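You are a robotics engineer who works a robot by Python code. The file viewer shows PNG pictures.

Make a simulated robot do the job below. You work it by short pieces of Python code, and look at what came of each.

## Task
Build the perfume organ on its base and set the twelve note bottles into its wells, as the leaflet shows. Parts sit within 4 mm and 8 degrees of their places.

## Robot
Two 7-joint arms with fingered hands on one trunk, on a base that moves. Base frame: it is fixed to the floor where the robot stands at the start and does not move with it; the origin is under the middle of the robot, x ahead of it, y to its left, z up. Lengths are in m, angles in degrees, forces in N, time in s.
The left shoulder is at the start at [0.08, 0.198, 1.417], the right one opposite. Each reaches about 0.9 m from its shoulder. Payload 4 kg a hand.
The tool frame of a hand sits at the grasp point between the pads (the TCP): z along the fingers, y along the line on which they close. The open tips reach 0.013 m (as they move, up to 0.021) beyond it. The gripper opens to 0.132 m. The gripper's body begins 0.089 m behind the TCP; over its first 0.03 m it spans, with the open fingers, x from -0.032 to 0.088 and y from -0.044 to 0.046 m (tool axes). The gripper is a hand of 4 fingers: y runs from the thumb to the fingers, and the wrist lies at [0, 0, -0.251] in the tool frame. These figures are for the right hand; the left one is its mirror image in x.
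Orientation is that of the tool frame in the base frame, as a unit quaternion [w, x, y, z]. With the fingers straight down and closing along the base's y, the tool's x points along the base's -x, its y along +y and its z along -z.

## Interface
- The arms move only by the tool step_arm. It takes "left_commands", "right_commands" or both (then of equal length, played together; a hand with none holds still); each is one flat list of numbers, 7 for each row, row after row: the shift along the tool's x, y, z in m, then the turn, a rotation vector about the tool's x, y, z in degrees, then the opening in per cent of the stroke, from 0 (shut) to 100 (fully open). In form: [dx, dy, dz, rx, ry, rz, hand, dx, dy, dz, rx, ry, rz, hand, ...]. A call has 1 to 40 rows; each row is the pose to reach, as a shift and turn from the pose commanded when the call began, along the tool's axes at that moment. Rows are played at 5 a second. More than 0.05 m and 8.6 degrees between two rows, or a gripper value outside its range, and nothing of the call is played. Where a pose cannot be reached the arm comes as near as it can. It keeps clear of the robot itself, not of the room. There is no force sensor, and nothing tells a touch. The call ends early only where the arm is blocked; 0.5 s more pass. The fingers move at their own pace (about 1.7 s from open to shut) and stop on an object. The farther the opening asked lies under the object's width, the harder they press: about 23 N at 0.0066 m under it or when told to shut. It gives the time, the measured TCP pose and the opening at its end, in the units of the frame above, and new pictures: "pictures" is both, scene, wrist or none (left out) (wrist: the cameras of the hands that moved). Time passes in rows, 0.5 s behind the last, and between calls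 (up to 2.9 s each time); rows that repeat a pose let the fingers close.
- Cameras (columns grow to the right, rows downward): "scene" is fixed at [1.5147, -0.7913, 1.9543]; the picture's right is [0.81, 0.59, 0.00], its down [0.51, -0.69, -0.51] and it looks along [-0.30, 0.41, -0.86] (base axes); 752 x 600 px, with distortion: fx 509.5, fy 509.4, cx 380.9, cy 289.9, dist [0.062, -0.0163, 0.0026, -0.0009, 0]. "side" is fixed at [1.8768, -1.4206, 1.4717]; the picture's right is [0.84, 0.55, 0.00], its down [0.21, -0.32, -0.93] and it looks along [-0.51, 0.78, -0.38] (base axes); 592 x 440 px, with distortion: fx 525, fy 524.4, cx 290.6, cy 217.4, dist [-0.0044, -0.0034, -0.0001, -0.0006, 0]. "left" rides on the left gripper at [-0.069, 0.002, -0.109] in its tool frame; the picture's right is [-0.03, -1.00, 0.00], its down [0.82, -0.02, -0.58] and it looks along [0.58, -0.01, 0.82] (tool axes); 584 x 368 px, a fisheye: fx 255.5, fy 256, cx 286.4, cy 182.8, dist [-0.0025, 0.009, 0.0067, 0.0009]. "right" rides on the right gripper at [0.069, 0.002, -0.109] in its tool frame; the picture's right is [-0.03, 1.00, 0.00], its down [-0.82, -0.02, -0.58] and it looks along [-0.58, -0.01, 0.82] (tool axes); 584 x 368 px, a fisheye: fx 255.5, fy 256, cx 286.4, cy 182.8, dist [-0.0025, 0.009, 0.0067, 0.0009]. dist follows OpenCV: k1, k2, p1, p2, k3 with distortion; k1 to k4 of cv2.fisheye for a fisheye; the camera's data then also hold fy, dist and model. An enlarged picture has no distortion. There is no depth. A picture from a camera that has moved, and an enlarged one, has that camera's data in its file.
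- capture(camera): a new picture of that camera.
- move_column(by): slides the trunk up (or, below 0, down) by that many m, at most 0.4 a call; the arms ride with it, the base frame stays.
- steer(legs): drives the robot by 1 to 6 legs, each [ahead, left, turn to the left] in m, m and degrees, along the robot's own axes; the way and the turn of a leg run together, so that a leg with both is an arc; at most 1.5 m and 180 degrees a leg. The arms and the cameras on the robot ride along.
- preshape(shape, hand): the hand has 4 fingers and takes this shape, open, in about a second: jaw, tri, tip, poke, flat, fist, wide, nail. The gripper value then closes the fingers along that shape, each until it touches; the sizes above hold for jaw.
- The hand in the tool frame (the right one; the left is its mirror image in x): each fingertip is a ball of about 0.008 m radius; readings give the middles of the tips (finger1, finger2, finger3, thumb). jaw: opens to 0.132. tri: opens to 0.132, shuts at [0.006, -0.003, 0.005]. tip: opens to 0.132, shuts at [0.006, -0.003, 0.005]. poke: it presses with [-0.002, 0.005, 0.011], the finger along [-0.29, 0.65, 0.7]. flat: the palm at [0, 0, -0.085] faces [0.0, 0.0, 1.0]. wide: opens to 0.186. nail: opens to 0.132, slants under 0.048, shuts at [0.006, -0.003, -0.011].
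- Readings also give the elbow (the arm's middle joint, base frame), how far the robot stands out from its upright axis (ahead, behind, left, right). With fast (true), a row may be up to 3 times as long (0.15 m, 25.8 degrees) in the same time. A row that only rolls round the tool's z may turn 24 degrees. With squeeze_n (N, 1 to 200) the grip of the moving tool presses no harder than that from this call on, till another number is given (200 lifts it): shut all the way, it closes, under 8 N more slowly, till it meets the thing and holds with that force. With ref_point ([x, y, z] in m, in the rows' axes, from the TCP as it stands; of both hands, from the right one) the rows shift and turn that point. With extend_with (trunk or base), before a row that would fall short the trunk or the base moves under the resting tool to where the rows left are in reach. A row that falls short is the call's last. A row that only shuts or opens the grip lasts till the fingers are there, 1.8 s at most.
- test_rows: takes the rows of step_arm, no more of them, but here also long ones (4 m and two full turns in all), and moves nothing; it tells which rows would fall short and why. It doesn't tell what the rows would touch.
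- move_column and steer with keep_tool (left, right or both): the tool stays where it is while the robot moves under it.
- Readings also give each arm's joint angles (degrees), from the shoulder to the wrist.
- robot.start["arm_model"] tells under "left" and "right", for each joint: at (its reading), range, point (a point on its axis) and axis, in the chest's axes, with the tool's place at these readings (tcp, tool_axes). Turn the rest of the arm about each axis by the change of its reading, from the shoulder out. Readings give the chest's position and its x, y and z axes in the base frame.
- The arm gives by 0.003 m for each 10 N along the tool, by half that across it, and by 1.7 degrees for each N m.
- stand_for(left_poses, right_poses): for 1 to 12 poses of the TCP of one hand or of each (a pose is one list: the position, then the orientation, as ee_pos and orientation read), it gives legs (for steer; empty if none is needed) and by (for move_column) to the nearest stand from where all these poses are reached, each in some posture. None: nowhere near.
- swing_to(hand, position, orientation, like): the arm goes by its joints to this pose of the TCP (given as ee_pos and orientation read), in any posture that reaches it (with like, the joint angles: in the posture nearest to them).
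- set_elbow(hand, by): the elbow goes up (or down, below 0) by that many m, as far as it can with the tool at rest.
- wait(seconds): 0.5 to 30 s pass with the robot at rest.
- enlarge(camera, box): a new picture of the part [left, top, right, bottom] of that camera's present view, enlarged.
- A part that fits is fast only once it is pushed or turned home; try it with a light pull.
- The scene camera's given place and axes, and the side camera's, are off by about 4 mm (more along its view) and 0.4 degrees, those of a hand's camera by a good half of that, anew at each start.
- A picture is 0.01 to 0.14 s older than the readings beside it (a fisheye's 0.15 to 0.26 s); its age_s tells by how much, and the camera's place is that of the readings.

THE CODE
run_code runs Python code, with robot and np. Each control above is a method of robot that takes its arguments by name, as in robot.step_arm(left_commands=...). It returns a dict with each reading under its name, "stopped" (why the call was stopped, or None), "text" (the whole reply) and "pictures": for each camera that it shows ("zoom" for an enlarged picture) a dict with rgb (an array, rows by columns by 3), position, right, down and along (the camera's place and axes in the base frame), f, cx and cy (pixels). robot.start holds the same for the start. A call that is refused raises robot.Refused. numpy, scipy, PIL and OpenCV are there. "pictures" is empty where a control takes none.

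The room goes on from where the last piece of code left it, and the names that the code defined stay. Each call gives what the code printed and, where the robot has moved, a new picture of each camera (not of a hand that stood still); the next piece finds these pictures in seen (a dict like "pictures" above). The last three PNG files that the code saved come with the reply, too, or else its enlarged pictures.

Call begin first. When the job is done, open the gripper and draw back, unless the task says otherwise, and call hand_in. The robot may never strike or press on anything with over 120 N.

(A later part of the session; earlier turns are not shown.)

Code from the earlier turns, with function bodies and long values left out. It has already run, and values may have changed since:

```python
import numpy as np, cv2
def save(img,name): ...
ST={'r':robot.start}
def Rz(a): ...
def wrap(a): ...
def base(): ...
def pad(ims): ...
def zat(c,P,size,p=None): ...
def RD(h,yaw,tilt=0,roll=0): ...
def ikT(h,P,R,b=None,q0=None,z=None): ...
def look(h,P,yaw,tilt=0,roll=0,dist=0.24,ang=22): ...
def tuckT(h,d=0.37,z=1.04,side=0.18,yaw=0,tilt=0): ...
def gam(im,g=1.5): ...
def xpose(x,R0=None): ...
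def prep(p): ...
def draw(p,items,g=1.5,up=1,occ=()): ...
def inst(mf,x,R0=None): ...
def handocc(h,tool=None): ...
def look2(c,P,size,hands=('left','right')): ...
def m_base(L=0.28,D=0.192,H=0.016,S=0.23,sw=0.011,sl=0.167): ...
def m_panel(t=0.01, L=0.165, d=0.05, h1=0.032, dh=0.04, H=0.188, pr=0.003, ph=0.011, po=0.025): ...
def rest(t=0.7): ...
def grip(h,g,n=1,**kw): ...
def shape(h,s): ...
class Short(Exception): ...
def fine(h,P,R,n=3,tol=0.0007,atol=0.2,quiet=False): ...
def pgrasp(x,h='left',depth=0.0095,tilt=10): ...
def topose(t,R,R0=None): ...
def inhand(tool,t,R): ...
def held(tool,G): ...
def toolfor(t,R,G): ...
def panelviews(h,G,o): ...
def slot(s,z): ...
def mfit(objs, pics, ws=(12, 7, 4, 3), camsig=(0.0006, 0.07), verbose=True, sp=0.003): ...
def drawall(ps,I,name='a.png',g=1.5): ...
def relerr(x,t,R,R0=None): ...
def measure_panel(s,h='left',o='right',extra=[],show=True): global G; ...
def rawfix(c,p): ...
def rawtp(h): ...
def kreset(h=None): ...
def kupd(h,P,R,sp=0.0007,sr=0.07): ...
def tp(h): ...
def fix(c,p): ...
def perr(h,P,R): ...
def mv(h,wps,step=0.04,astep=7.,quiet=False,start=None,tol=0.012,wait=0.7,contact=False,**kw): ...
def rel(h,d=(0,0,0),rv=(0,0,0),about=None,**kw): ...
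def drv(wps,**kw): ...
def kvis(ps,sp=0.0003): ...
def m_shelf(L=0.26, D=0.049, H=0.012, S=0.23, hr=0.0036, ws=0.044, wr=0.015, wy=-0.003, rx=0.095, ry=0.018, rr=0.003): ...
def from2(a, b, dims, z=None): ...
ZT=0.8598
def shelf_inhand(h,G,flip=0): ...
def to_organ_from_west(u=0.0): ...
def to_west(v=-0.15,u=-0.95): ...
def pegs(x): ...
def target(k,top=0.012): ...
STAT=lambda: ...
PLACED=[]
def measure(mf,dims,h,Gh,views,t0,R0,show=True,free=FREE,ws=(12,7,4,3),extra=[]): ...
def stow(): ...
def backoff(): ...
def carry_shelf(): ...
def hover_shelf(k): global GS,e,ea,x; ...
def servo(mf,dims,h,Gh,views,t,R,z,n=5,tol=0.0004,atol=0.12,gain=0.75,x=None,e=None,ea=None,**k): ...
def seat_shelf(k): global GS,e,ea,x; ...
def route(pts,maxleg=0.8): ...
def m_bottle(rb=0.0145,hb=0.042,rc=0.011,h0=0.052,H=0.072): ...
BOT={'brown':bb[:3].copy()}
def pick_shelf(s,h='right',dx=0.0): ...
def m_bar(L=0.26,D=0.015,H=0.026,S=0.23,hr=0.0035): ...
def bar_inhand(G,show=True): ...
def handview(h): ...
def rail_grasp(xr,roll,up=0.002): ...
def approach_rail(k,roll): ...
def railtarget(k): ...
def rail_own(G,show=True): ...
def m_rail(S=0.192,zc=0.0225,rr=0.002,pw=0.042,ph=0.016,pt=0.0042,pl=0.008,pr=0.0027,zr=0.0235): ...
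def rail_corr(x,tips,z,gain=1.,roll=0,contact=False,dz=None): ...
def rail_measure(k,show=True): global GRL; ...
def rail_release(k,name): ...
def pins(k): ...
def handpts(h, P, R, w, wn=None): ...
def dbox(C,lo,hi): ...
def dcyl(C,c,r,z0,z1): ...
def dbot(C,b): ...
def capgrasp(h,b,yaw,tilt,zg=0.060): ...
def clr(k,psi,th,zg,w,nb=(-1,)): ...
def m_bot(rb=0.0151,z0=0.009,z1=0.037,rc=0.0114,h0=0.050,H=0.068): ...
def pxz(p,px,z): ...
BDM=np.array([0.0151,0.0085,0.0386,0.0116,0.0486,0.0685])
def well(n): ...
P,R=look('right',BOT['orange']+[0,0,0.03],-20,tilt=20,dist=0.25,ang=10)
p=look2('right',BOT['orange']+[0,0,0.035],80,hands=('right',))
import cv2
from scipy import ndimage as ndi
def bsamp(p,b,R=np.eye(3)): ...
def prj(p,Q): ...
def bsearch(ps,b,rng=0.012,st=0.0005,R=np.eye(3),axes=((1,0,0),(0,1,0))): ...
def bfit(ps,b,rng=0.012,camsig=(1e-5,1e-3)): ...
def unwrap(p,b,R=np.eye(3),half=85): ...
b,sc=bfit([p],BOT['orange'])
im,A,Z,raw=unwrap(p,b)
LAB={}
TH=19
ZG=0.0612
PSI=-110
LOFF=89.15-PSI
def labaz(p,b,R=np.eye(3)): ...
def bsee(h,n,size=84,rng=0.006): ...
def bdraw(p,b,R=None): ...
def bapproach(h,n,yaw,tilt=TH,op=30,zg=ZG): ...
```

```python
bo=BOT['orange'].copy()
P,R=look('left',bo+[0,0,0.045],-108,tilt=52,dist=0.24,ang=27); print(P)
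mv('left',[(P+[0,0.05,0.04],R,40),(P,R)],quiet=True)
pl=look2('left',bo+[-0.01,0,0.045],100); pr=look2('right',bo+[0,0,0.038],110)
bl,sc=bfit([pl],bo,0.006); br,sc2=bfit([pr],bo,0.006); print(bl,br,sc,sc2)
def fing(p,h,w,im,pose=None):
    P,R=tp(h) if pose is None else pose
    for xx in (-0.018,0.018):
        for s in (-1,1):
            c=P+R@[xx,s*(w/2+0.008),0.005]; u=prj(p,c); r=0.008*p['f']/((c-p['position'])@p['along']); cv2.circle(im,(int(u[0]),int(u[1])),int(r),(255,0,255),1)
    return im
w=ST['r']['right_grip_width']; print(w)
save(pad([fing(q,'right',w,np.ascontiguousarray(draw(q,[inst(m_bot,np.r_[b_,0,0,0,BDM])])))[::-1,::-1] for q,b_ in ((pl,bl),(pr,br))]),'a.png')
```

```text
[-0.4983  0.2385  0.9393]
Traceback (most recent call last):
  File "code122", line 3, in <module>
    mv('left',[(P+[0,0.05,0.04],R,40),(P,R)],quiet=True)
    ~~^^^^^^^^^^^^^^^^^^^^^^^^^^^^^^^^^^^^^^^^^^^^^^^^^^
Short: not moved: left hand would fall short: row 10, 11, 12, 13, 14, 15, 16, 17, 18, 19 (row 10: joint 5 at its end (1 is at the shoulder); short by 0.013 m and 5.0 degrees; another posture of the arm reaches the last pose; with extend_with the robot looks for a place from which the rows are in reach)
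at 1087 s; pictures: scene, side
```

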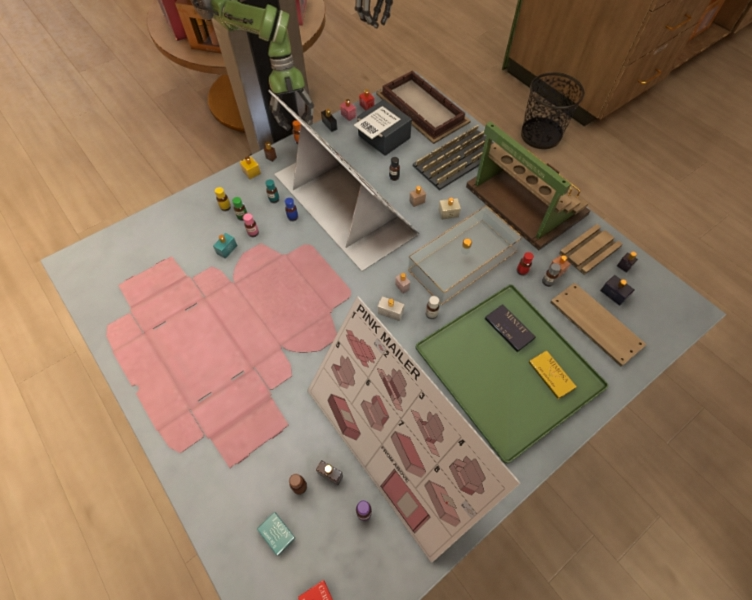

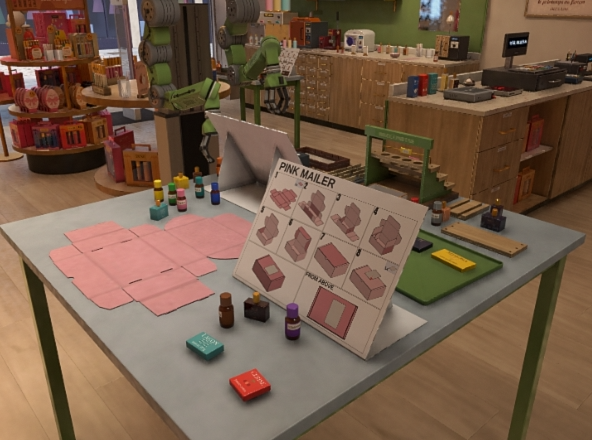

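```python
OBB={'table':((-0.587,-0.616,0.8),(0.587,0.616,ZT)),
 'leaf1':((-0.475,-0.04,ZT),(-0.055,0.20,0.93)),'leaf2':((-0.475,-0.04,0.93),(-0.055,0.165,1.0)),'leaf3':((-0.475,-0.02,1.0),(-0.055,0.13,1.07)),'leaf4':((-0.475,0.02,1.07),(-0.055,0.095,1.14)),
 'mail1':((0.115,-0.29,ZT),(0.545,-0.045,0.93)),'mail2':((0.115,-0.255,0.93),(0.545,-0.045,1.0)),'mail3':((0.115,-0.22,1.0),(0.545,-0.07,1.07)),'mail4':((0.115,-0.185,1.07),(0.545,-0.11,1.14)),
 'printer':((-0.47,0.24,ZT),(-0.32,0.41,0.955)),'rack':((-0.28,0.36,ZT),(-0.12,0.58,0.895)),'traybox':((-0.55,0.45,ZT),(-0.29,0.61,0.90)),'glass':((-0.005,0.095,ZT),(0.155,0.375,0.905)),
 'tray':((0.195,-0.055,ZT),(0.525,0.275,0.885)),'holder':((0.21,0.42,ZT),(0.33,0.58,0.88)),
 'obase':((-0.083,0.40,ZT),(0.187,0.59,0.88)),'bar':((-0.08,0.4115,1.055),(0.182,0.4315,1.085)),'postW':((-0.07,0.41,0.88),(-0.05,0.432,1.055)),'postE':((0.152,0.408,0.88),(0.172,0.43,1.055))}
for kk in range(3):
    t=PLACED[kk][1][:3]; OBB['shelf%d'%kk]=((t[0]-0.128,t[1]-0.025,0.88),(t[0]+0.128,t[1]+0.026,t[2])); OBB['rail%d'%kk]=((t[0]-0.099,t[1]+0.015,t[2]),(t[0]+0.099,t[1]+0.021,t[2]+0.0235)); OBB['plate%d'%kk]=((t[0]-0.021,t[1]+0.0157,t[2]),(t[0]+0.021,t[1]+0.0203,t[2]+0.0295))
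PERF={i:np.array(c) for i,c in enumerate([(0.394,0.443),(0.35,0.545),(-0.06,0.31),(-0.14,0.27),(0.04,0.06),(0.08,-0.01),(-0.33,-0.22),(-0.515,-0.045),(-0.53,0.04),(-0.53,0.26),(-0.53,0.33),(-0.53,0.40),(0.30,-0.35),(0.26,0.39)])}
BOT['white']=np.array([0.15,0.06,ZT]); BOT['red']=np.array([0.21,0.33,ZT]); BOT['grey']=np.array([0.27,0.35,ZT]); BOT['purple']=np.array([0.40,-0.34,ZT])
def hclear(h,P,R,w,skip=(),other=True,arm=True):
    C,r=handpts(h,np.array(P),R,w)
    if arm:
        E=np.array([[0,0,z] for z in (-0.16,-0.2,-0.251)]+[[0.069*(1 if h=='right' else -1),0,-0.115]]); C=np.r_[C,P+E@R.T]; r=np.r_[r,0.045,0.045,0.05,0.024]
    o={k_:(dbox(C,*v)-r).min() for k_,v in OBB.items() if k_ not in skip}
    for k_,c in PERF.items(): o['perf%d'%k_]=min((dcyl(C,c,0.028,ZT,ZT+0.043)-r).min(),(dcyl(C,c,0.009,ZT,ZT+0.06)-r).min())
    for k_,b in BOT.items():
        if k_ not in skip: o[k_]=(dbot(C,b)-r).min()
    if other:
        g='left' if h=='right' else 'right'; P2,R2=tp(g); C2,r2=handpts(g,P2,R2,ST['r'][g+'_grip_width'] if g+'_grip_width' in ST['r'] else 0.05)
        E=np.array([[0,0,z] for z in (-0.16,-0.2,-0.251)]); C2=np.r_[C2,P2+E@R2.T]; r2=np.r_[r2,0.045,0.045,0.05]
        o['hand']=(np.linalg.norm(C[:,None]-C2[None],axis=2)-r[:,None]-r2[None]).min()
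    k_=min(o,key=o.get); return round(float(o[k_]),4),k_
from scipy.spatial.transform import Rotation as Rot
def pclear(h,wps,w,**k):
    P0,R0=tp(h); best=(9,'')
    for wp in wps:
        P1,R1=np.array(wp[0]),wp[1]; rv=Rot.from_matrix(R1@R0.T).as_rotvec(); n=int(max(np.linalg.norm(P1-P0)/0.01,np.linalg.norm(rv)/0.06,1))
        for f in np.linspace(0,1,n+1)[1:]: best=min(best,hclear(h,P0+(P1-P0)*f,Rot.from_rotvec(rv*f).as_matrix()@R0,w,**k))
        P0,R0=P1,R1
    return best
def smv(h,wps,margin=0.012,skip=(),**k):
    w=max([ST['r'][h+'_grip_width']]+[wp[2]*0.00132 for wp in wps if len(wp)>2]); c=pclear(h,wps,w,skip=skip)
    if c[0]<margin: raise Short('too close: %s'%(c,))
    k.setdefault('quiet',True); mv(h,wps,**k); return c
for yw,tl in ((-95,35),(-80,35),(-70,35),(-80,45)):
    P,R=look('left',bo+[0,0,0.045],yw,tilt=tl,dist=0.33,ang=27); print(yw,tl,P,pclear('left',[(P,R)],0.053),ikT('left',P,R))
```

```text
-95 35 [-0.516   0.3083  1.0109] (0.0349, 'printer') (array([-14.,  21., -12., 109., 161., 140., -31.]), np.float64(2.1), np.float64(2.1))
-80 35 [-0.5605  0.307   1.0109] (0.0608, 'hand') (array([-19.,   9., -12., 125., 161., 131.,  -8.]), np.float64(2.9), np.float64(3.3))
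-70 35 [-0.5893  0.2998  1.0109] (0.0403, 'hand') (array([-25.,   1., -12., 133., 161., 120.,  11.]), np.float64(2.3), np.float64(2.8))
-80 45 [-0.5632  0.3226  0.9798] (0.0357, 'perf10') (array([-16.,   8., -12., 122., 161., 132., -13.]), np.float64(13.4), np.float64(14.9))
at 1087 s; pictures: none, as the robot has not moved
```

```python
P,R=look('left',bo+[0,0,0.045],-88,tilt=29,dist=0.33,ang=27); print(P,ikT('left',P,R))
print(smv('left',[(P,R,40)]))
pl=look2('left',bo+[-0.01,0,0.045],80); pr=look2('right',bo+[0,0,0.038],110)
bl,sc=bfit([pl],bo,0.006); br,sc2=bfit([pr],bo,0.006); print(bl,br,sc,sc2)
def fing(p,h,w,im,pose=None):
    P,R=tp(h) if pose is None else pose
    for xx in (-0.018,0.018):
        for s in (-1,1):
            c=P+R@[xx,s*(w/2+0.008),0.005]; u=prj(p,c); r=0.008*p['f']/((c-p['position'])@p['along']); cv2.circle(im,(int(u[0]),int(u[1])),int(r),(255,0,255),1)
    return im
w=ST['r']['right_grip_width']; print(w)
save(pad([fing(q,'right',w,np.ascontiguousarray(draw(q,[inst(m_bot,np.r_[b_,0,0,0,BDM])])))[::-1,::-1] for q,b_ in ((pl,bl),(pr,br))]),'a.png')
```

```text
[-0.5364  0.2972  1.0282] (array([-19., -10.,  42.,  85., 160., 131., -17.]), np.float64(0.0), np.float64(0.0))
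(0.0603, 'printer')
[-0.5327  0.1363  0.8598] [-0.5328  0.1397  0.8598] 0.45932114178686395 0.5496424630251441
0.0395
at 1092 s; pictures: scene, left, side, a.png
```

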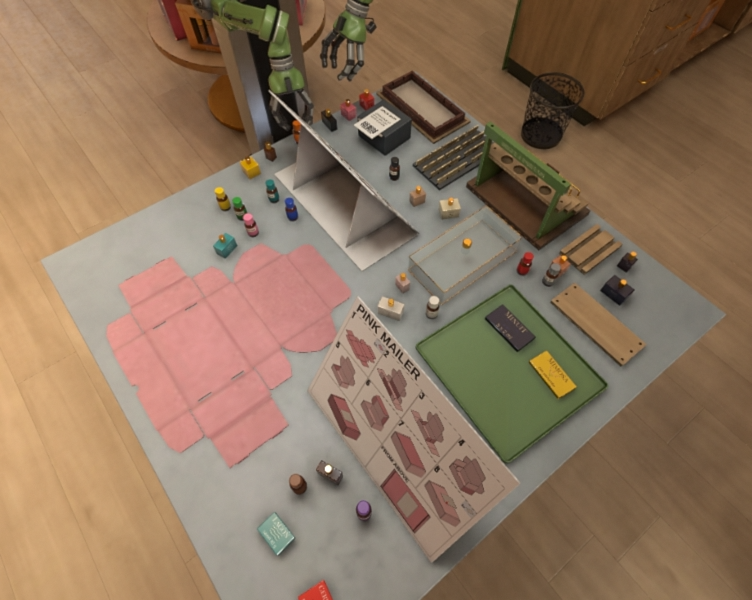

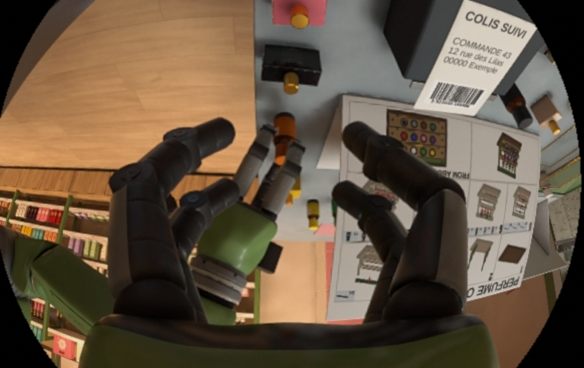

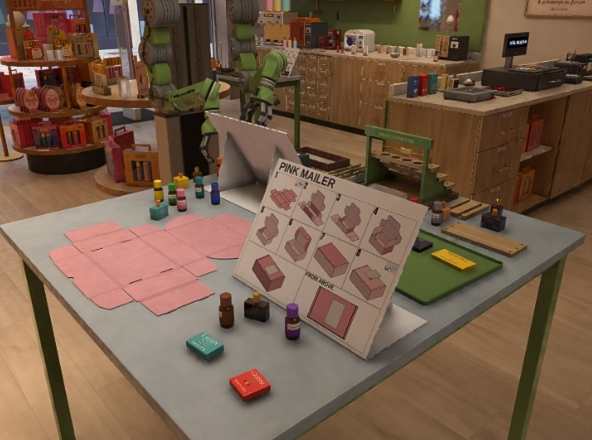

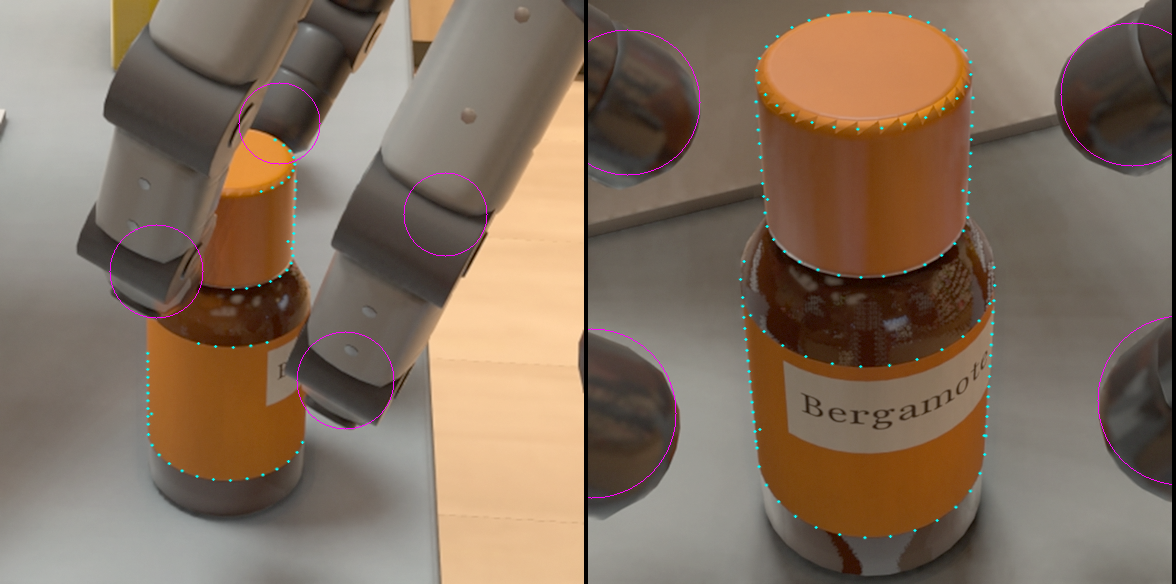

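```python
xs,q=mfit([(m_bot,np.r_[br,0,0,0,BDM],[.003,.003,.003,1e-3,1e-3,1e-3])],[pr],camsig=(1e-5,1e-3),ws=(6,4,3))
xs2,q=mfit([(m_bot,np.r_[br,0,0,0,BDM],[.003,.003,1e-5,1e-3,1e-3,1e-3,.0003,.001,.001,.0003,.001,.001])],[pr,pl],camsig=(0.001,0.1),ws=(8,6,4,3))
print([np.round((a['tool'][0]-b_['tool'][0])*1000,1) for a,b_ in zip(q,[pr,pl])])
def balign(h,n,yaw,tilt=TH,zg=ZG,it=3,tol=0.0007):
    for i in range(it+1):
        p=bsee(h,n,112,rng=0.003); P1,R1=p['tool']; P,R=capgrasp(h,BOT[n],yaw,tilt,zg); e=P-P1; print('grasp err mm (tool)',np.round(R.T@(-e)*1000,1))
        if np.linalg.norm(e[:2])<tol and abs(e[2])<0.0012 or i==it: break
        rel(h,e*0.85,step=0.003,quiet=True)
    return p
p=balign('right','orange',LAB['orange']-LOFF)
pl=look2('left',bo+[-0.01,0,0.045],80)
save(pad([fing(q,'right',w,np.ascontiguousarray(q['rgb']))[::-1,::-1] for q in (pl,p)]),'a.png')
```

```text
obj 0 [-0.5324  0.1395  0.8593 -0.     -0.      0.    ] sd [0.13 0.06 0.14 0.   0.   0.  ]
   obj 0 n [109] med [0.45]
obj 0 [-0.5328  0.139   0.8598 -0.     -0.      0.      0.015   0.0087  0.0387  0.0115  0.0486  0.0688] sd [0.79 0.92 0.01 0.   0.   0.   0.08 0.52 0.46 0.06 0.45 0.42]
   obj 0 n [108, 52] med [0.35, 0.23]
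[array([-0. , -0.6,  0.3]), array([ 0. ,  0.8, -1.1])]
orange at [-0.5328  0.1397  0.8598] moved mm [0.4 0.8] score 0.56
grasp err mm (tool) [-2.7 -1.7 -0.2]
orange at [-0.5318  0.1388  0.8598] moved mm [ 1.  -0.8] score 0.55
grasp err mm (tool) [ 0.6 -0.4 -1.6]
orange at [-0.5322  0.1381  0.8598] moved mm [-0.4 -0.7] score 0.55
grasp err mm (tool) [-0.1  0.1 -0.3]
at 1094 s; pictures: scene, side, a.png
```

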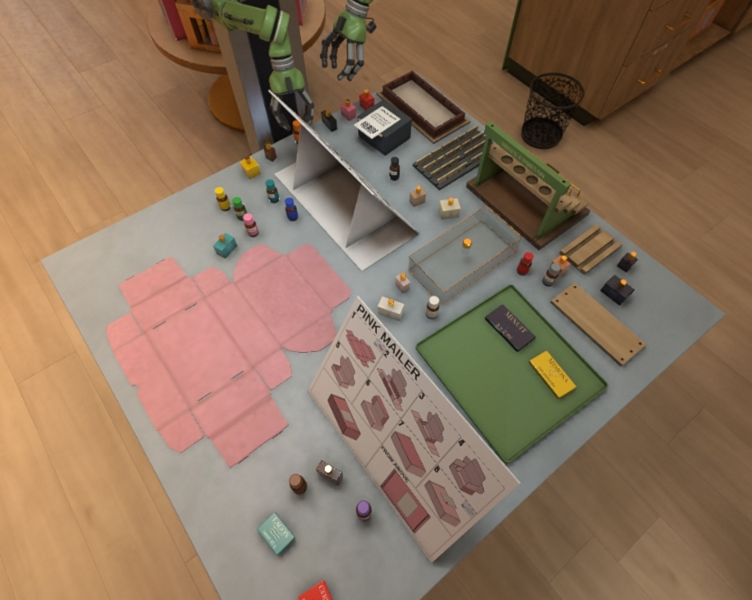

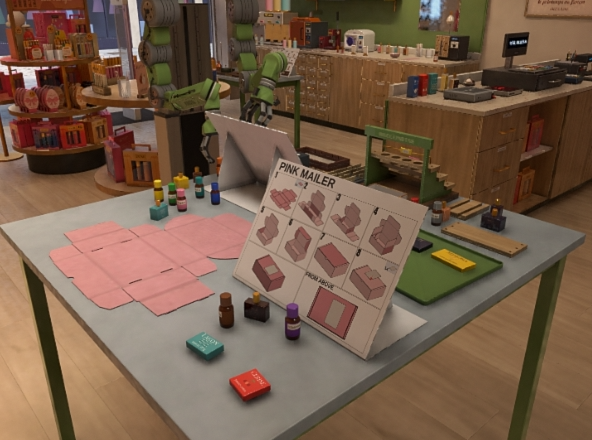

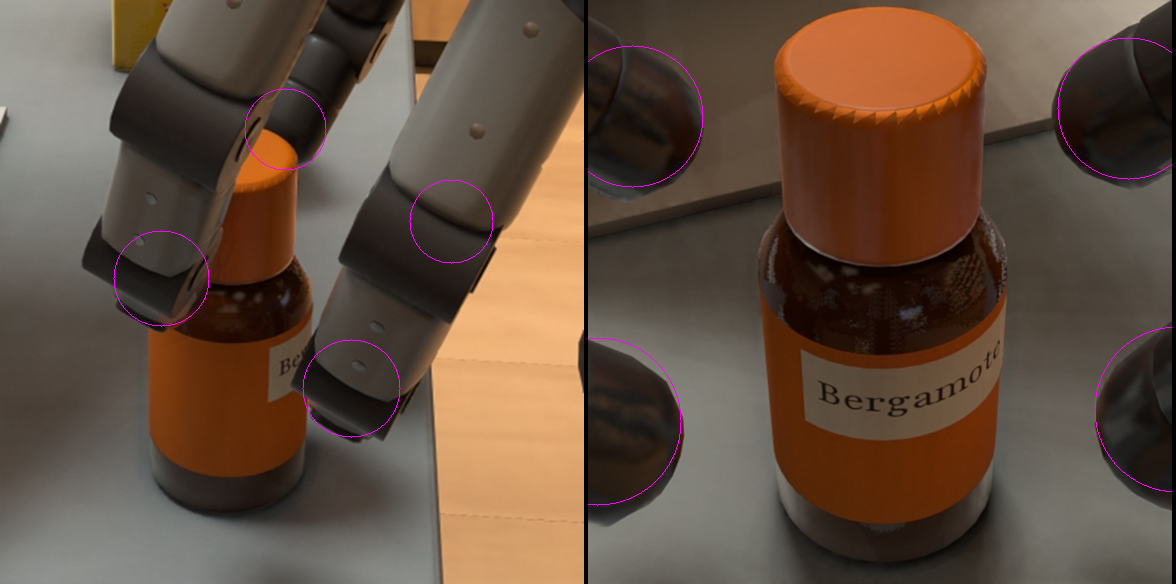

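```python
BDM=np.array([0.0150,0.0087,0.0387,0.0115,0.0486,0.0688])
def brel(h,n,size=112):
    p=look2(h,BOT[n]+[0,0,0.039],size,hands=(h,)); b1,sc=bsearch([p],BOT[n],0.004)
    xs,q=mfit([(m_bot,np.r_[b1,0,0,0,BDM],[.003,.003,.003,1e-3,1e-3,1e-3])],[p],camsig=(1e-5,1e-3),ws=(8,5,3),verbose=False)
    return p,xs[0][:3],sc
def balign(h,n,yaw,tilt=TH,zg=ZG,it=3,tol=0.0007):
    for i in range(it+1):
        p,b,sc=brel(h,n); P1,R1=p['tool']; P,R=capgrasp(h,b,yaw,tilt,zg); e=P-P1; print('b',b,'%.2f'%sc,'grasp err mm (tool)',np.round(R.T@(-e)*1000,1))
        if np.linalg.norm(e[:2])<tol and abs(e[2])<0.0012 or i==it: break
        rel(h,e*0.85,step=0.003,quiet=True)
    return p,b
p,b=balign('right','orange',LAB['orange']-LOFF)
pl=look2('left',bo+[-0.01,0,0.045],80)
save(pad([fing(q,'right',w,np.ascontiguousarray(q['rgb']))[::-1,::-1] for q in (pl,p)]),'a.png')
```

```text
b [-0.533   0.1385  0.8606] 0.57 grasp err mm (tool) [-0.7  0.1  0.7]
b [-0.5334  0.1392  0.8603] 0.57 grasp err mm (tool) [-0.6 -0.4  0.2]
b [-0.5331  0.1385  0.8601] 0.56 grasp err mm (tool) [ 0.1  0.2 -0.5]
at 1097 s; pictures: scene, side, a.png
```

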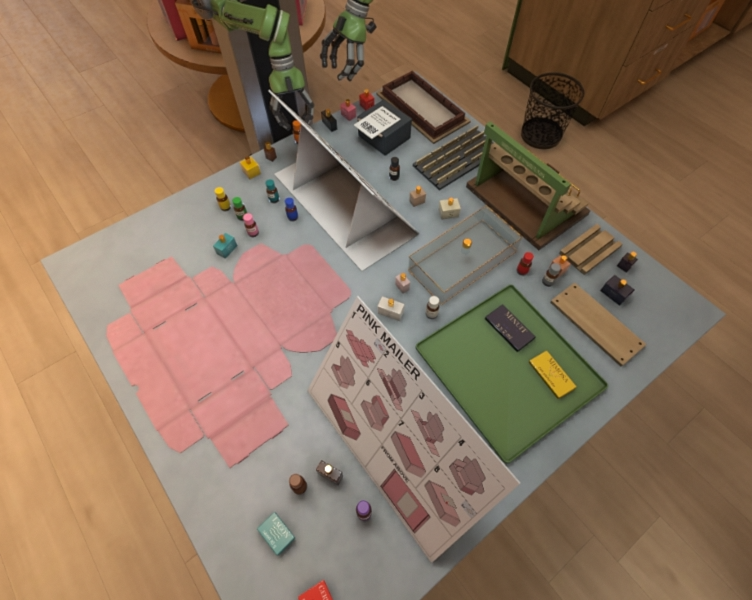

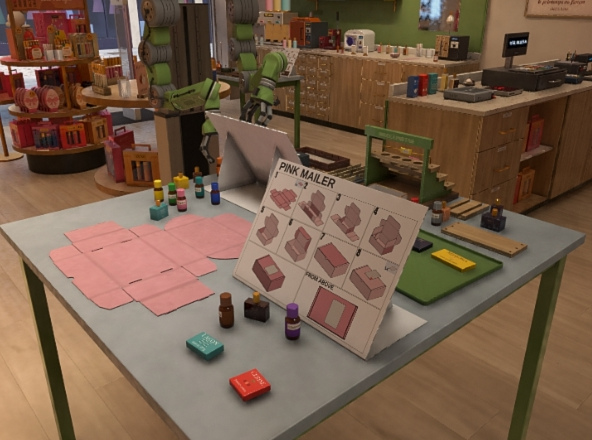

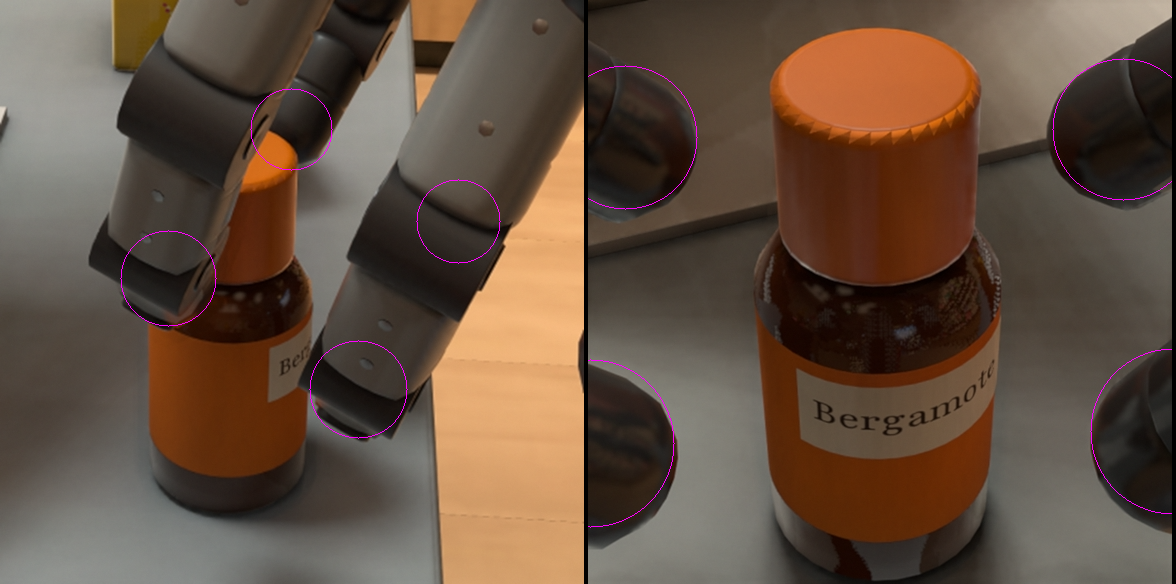

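```python
GB=inhand(p['tool'],b,Rz(LAB['orange']))
grip('right',19,squeeze_n=12); print(ST['r']['right_grip_width'])
grip('right',13); rest(0.8); print(ST['r']['right_grip_width'], {k_:v for k_,v in ST['r'].items() if 'tip' in k_ or 'finger' in k_ or 'thumb' in k_})
def bown(h,G,show=True,extra=[]):
    t,R=held(tp(h),G); p=look2(h,t+R@[0,0,0.039],112,hands=(h,))
    xs,q=mfit([(m_bot,np.r_[topose(t,R),BDM],[.002,.002,.002,3,3,1e-3])],[p],camsig=(1e-5,1e-3),ws=(12,8,5,3),verbose=False)
    t1,R1=xpose(xs[0]); Gn=inhand(p['tool'],t1,R1); ax=p['tool'][1].T@R1[:,2]
    print('cap in tool mm',np.round((Gn[0]+Gn[1]@[0,0,ZG])*1000,1),'axis lean world',np.round(np.degrees(R1[:2,2]),1),'bottom',t1)
    if show: save(pad([bdraw(p,t1,R1)]+extra),'a.png')
    return Gn
pl=look2('left',bo+[-0.01,0,0.045],80)
GB=bown('right',GB,extra=[gam(pl['rgb'])[::-1,::-1]])
```

```text
0.0244
0.0174 {'left_fingertips': [[-0.0179, 0.0337, 0.0051], [0.0179, 0.0339, 0.0061], [0.0181, -0.0339, 0.0038], [-0.0177, -0.0351, 0.0044]], 'right_fingertips': [[0.0173, 0.0172, 0.0045], [-0.0173, 0.0174, 0.005], [-0.0175, -0.0176, 0.0061], [0.0176, -0.0152, 0.0051]]}
cap in tool mm [-18.1   0.    5.2] axis lean world [1. 0.] bottom [-0.5342  0.1387  0.8603]
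at 1101 s; pictures: scene, right, side, a.png
```

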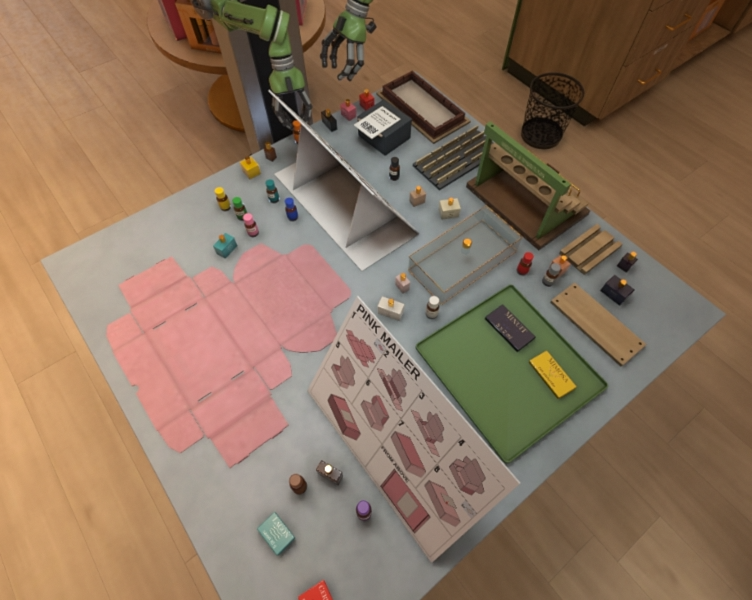

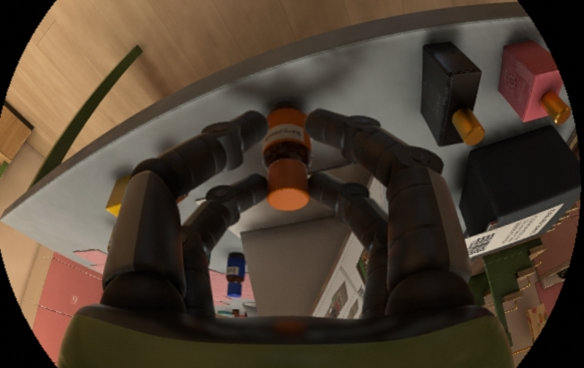

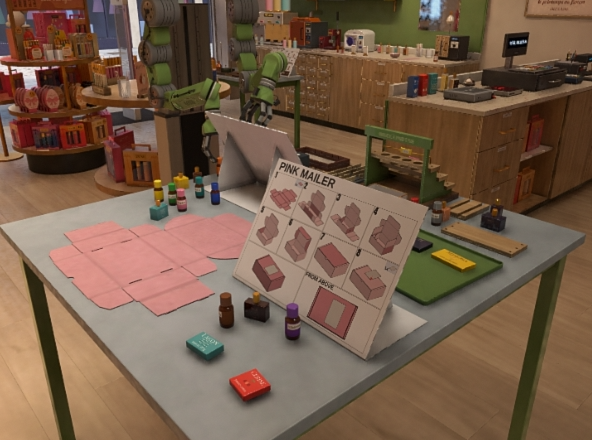

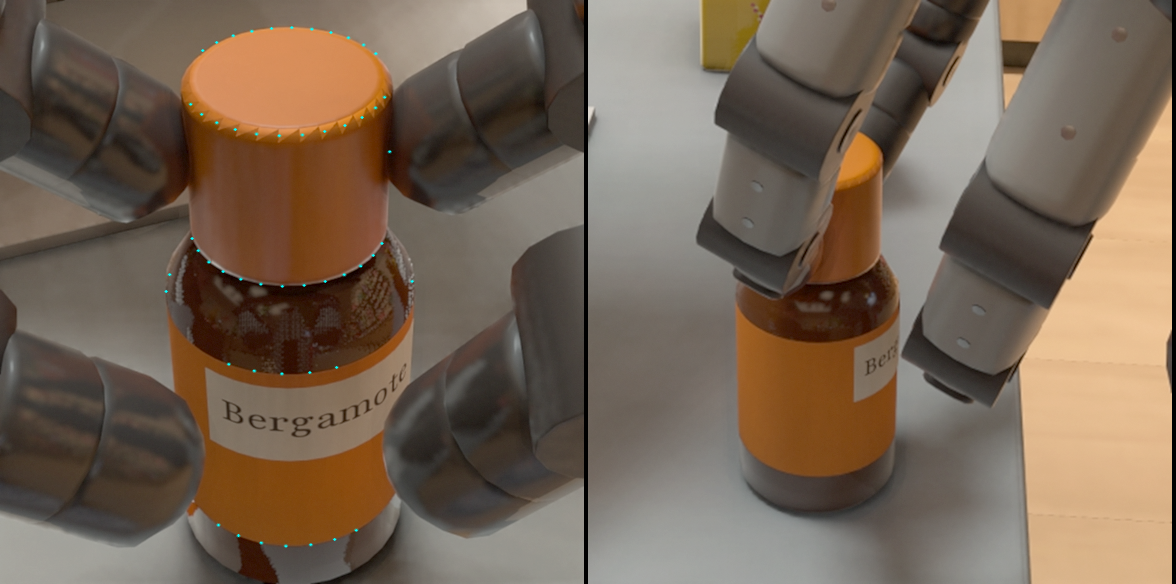

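```python
rel('right',[0,0,0.02],step=0.005,quiet=True)
pl=look2('left',bo+[-0.01,0,0.055],80)
GB=bown('right',GB,extra=[gam(pl['rgb'])[::-1,::-1]])
t,R=held(tp('right'),GB); pr=look2('right',t+R@[0,0,0.039],112)
xs,q=mfit([(m_bot,np.r_[topose(t,R),BDM],[.002,.002,.002,3,3,1e-3])],[pr,pl],camsig=(0.001,0.1),ws=(12,8,5,3)); print(xpose(xs[0])[1][:,2])
```

```text
cap in tool mm [-18.1   0.3   4.8] axis lean world [1.1 0.9] bottom [-0.5342  0.1381  0.8802]
obj 0 [ -0.5339   0.1382   0.8803   1.4271   1.1719 179.0179] sd [0.73 0.76 0.73 0.22 0.33 0.  ]
   obj 0 n [49, 60] med [0.3, 0.38]
[0.0161 0.013  0.9998]
at 1103 s; pictures: scene, right, side, a.png
```

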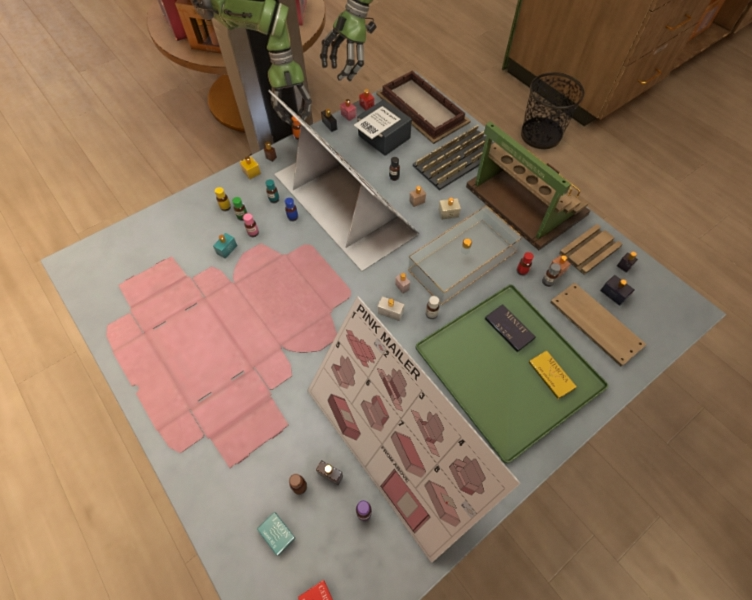

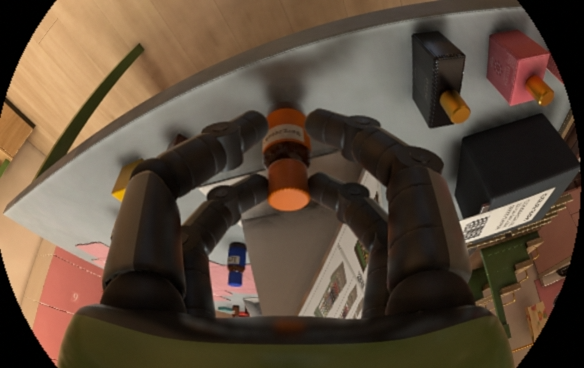

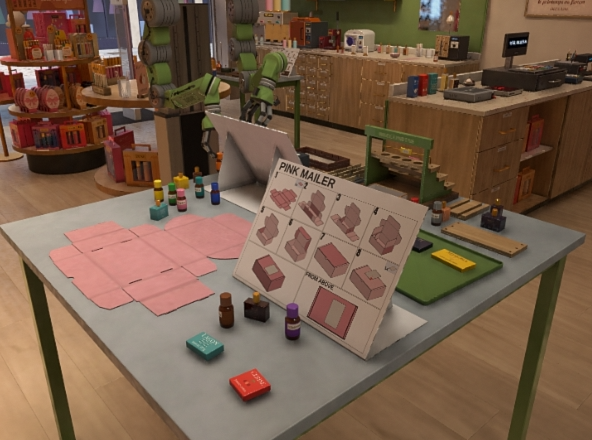

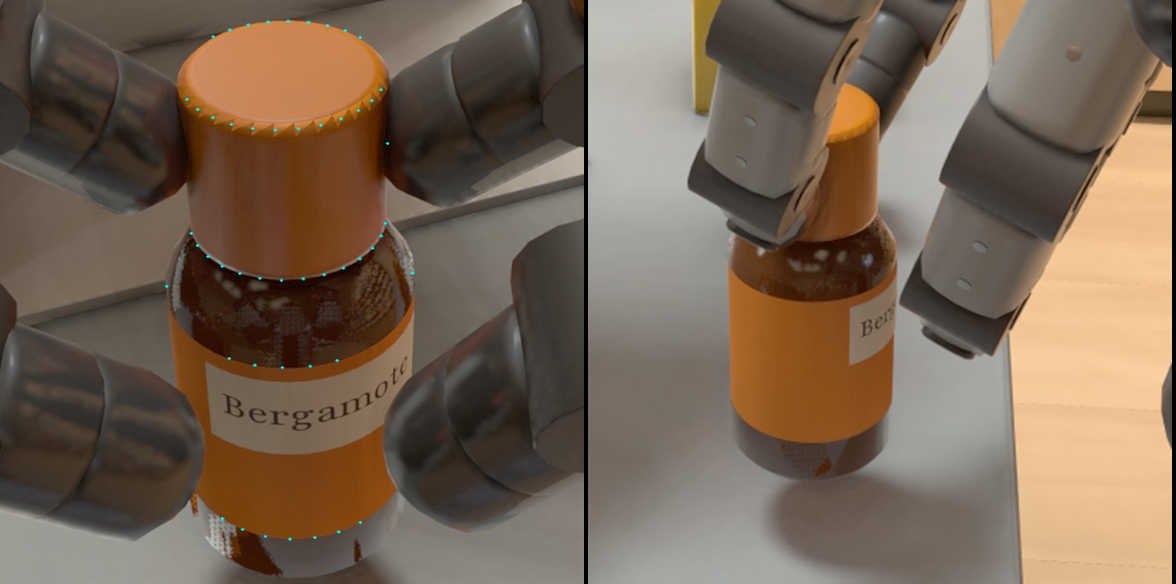

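```python
def carryT(h,yrel=PSI+90,z=1.06,d=0.385,side=0.17):
    b=base(); s=1 if h=='left' else -1; P=np.r_[b[:2],z]+Rz(b[2])@[d,s*side,0]; return P,RD(h,b[2]+yrel,TH)
ORI=BOT.pop('orange')
smv('left',[tuckT('left',d=0.35,z=1.04,side=0.16,tilt=10)+(40,)])
P,R=tp('right'); print(smv('right',[(P+[0,0,0.08],R),carryT('right')],step=0.03))
ims=[]
for n_ in ('green','pink','teal','yellow','blue','white','black','red','grey','brown','purple'):
    for c in ('side','scene'):
        if c=='side' and n_ in ('white','black','red'): continue
        if c=='scene' and n_ in ('green','pink','teal','yellow','blue'): continue
        p=zat(c,BOT[n_]+[0,0,0.035],40 if n_ in ('brown','purple','grey') else 34); b,sc=bsearch([p],BOT[n_],0.025,0.001); b,sc=bfit([p],b,0.002); a,s2,im=labaz(p,b)
        print(n_,c,np.round(b,4),'%.2f'%sc,'label %.0f (%.0f)'%(a,s2))
        im=cv2.resize(im,None,fx=0.6,fy=0.6); cv2.putText(im,n_+' '+c,(5,170),0,0.6,(255,255,255),1); ims.append(im)
save(np.vstack([pad((ims+[ims[0]*0]*5)[i:i+5]) for i in range(0,len(ims),5)]),'a.png')
```

```text
(0.0425, 'leaf2')
green side [-0.4137 -0.1266  0.8598] 0.54 label -45 (136)
pink side [-0.3465 -0.1338  0.8598] 0.56 label -35 (32)
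teal side [-0.4131 -0.0241  0.8598] 0.56 label -70 (176)
yellow side [-0.4721 -0.1451  0.8598] 0.57 label -78 (11)
blue side [-0.3263 -0.0193  0.8598] 0.58 label -127 (5)
white scene [0.1489 0.0615 0.8598] 0.56 label -59 (6)
black scene [-0.2536  0.2756  0.8598] 0.58 label -76 (240)
red scene [0.1998 0.3247 0.8598] 0.59 label 58 (83)
grey side [0.2585 0.3709 0.8598] 0.50 label -93 (83)
grey scene [0.2625 0.3507 0.8598] 0.54 label -92 (80)
brown side [ 0.2747 -0.4024  0.8598] 0.40 label -135 (177)
brown scene [ 0.2766 -0.408   0.8598] 0.55 label 49 (4)
purple side [ 0.3949 -0.3298  0.8598] 0.41 label -21 (136)
purple scene [ 0.3952 -0.3361  0.8598] 0.58 label -21 (40)
at 1110 s; pictures: scene, right, left, side, a.png
```

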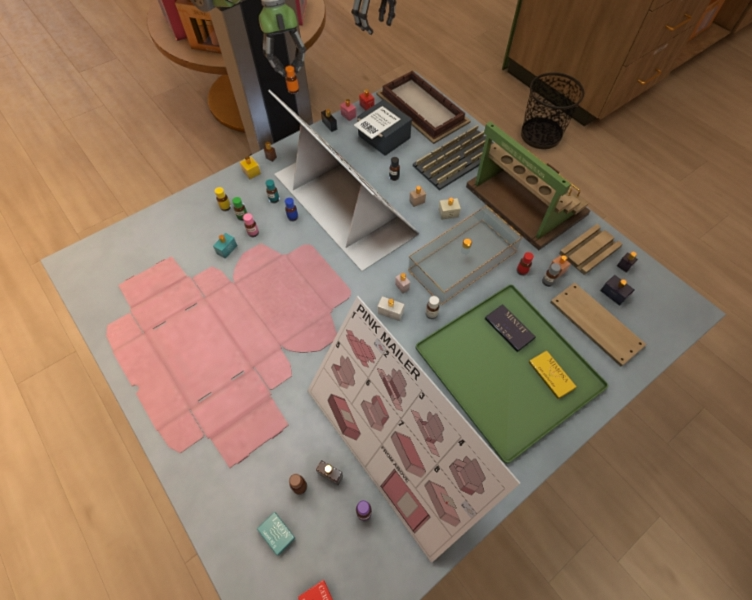

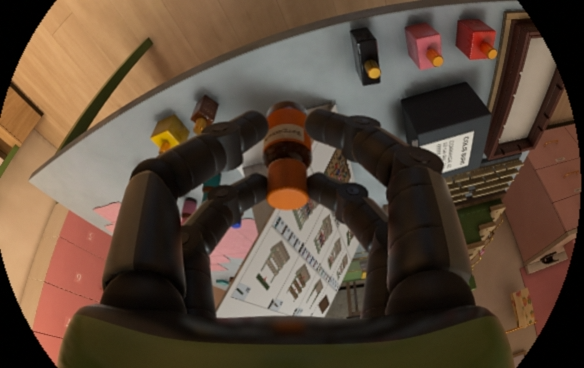

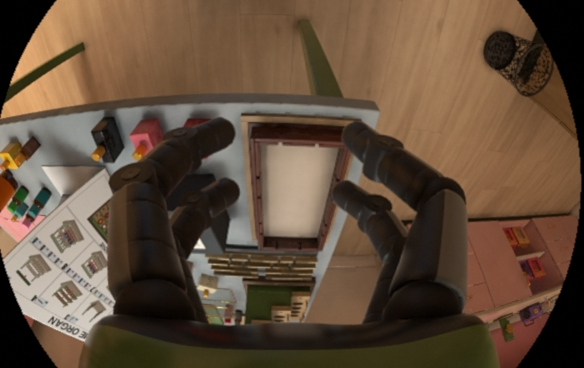

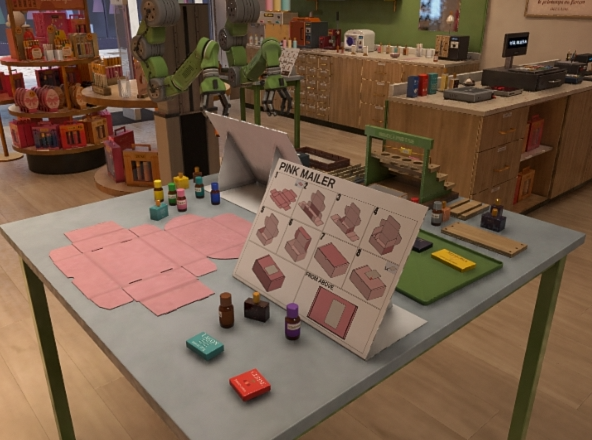

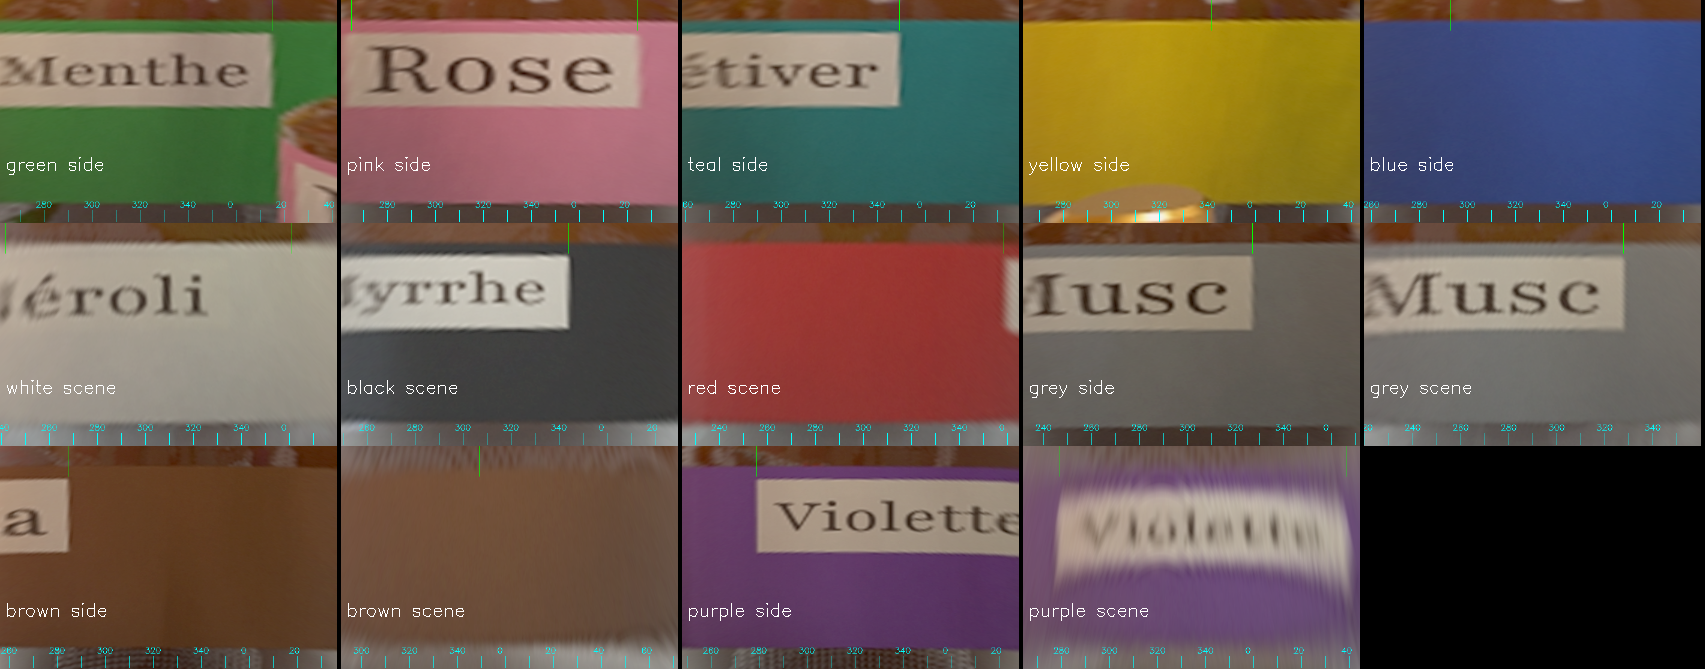

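```python
LAB.update(green=-45,pink=-35,teal=-70,white=-85,black=-76,red=58,grey=-92,brown=-135,purple=-21)
BOT['white']=np.array([0.156,0.053,ZT]); BOT['red']=np.array([0.207,0.317,ZT]); BOT['grey']=np.array([0.269,0.343,ZT]); BOT['purple']=np.array([0.4007,-0.3424,ZT])
route([(-0.98,1.08,0)])
wl=well('orange')
route([(wl[0]+0.15,1.08,-90),(wl[0]+0.15,1.0,-90)])
GB=bown('right',GB,show=False)
for yw,tl in ((-150,35),(-150,45),(-140,40),(-160,40)):
    P,R=look('left',wl+[0,0,0.012],yw,tilt=tl,dist=0.27,ang=27); print(yw,tl,P,pclear('left',[(P,R)],0.053),ikT('left',P,R))
```

```text
base [-0.9816  1.0982  0.15  ]
base [  0.1371   0.9991 -90.05  ]
cap in tool mm [-18.3   0.2   5.4] axis lean world [ 0.7 -0.6] bottom [-0.0425  0.5962  1.002 ]
-150 35 [0.0881 0.5075 1.0825] (0.0247, 'bar') (array([-20.,  -7.,  37.,  96., 161., 120.,  17.]), np.float64(0.0), np.float64(0.0))
-150 45 [0.0983 0.5134 1.061 ] (0.0237, 'rail2') (array([-19.,  13., -12., 128., 161., 119.,  19.]), np.float64(6.3), np.float64(7.9))
-140 40 [0.0816 0.5286 1.072 ] (0.031, 'hand') (array([-24.,  -6.,  18., 116., 161., 110.,  34.]), np.float64(0.0), np.float64(0.0))
-160 40 [0.1024 0.491  1.072 ] (0.0038, 'bar') (array([-14.,  22., -12., 119., 161., 132.,  -0.]), np.float64(3.9), np.float64(4.7))
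at 1194 s; pictures: scene, right, left, side, 2991_zoom.png
```

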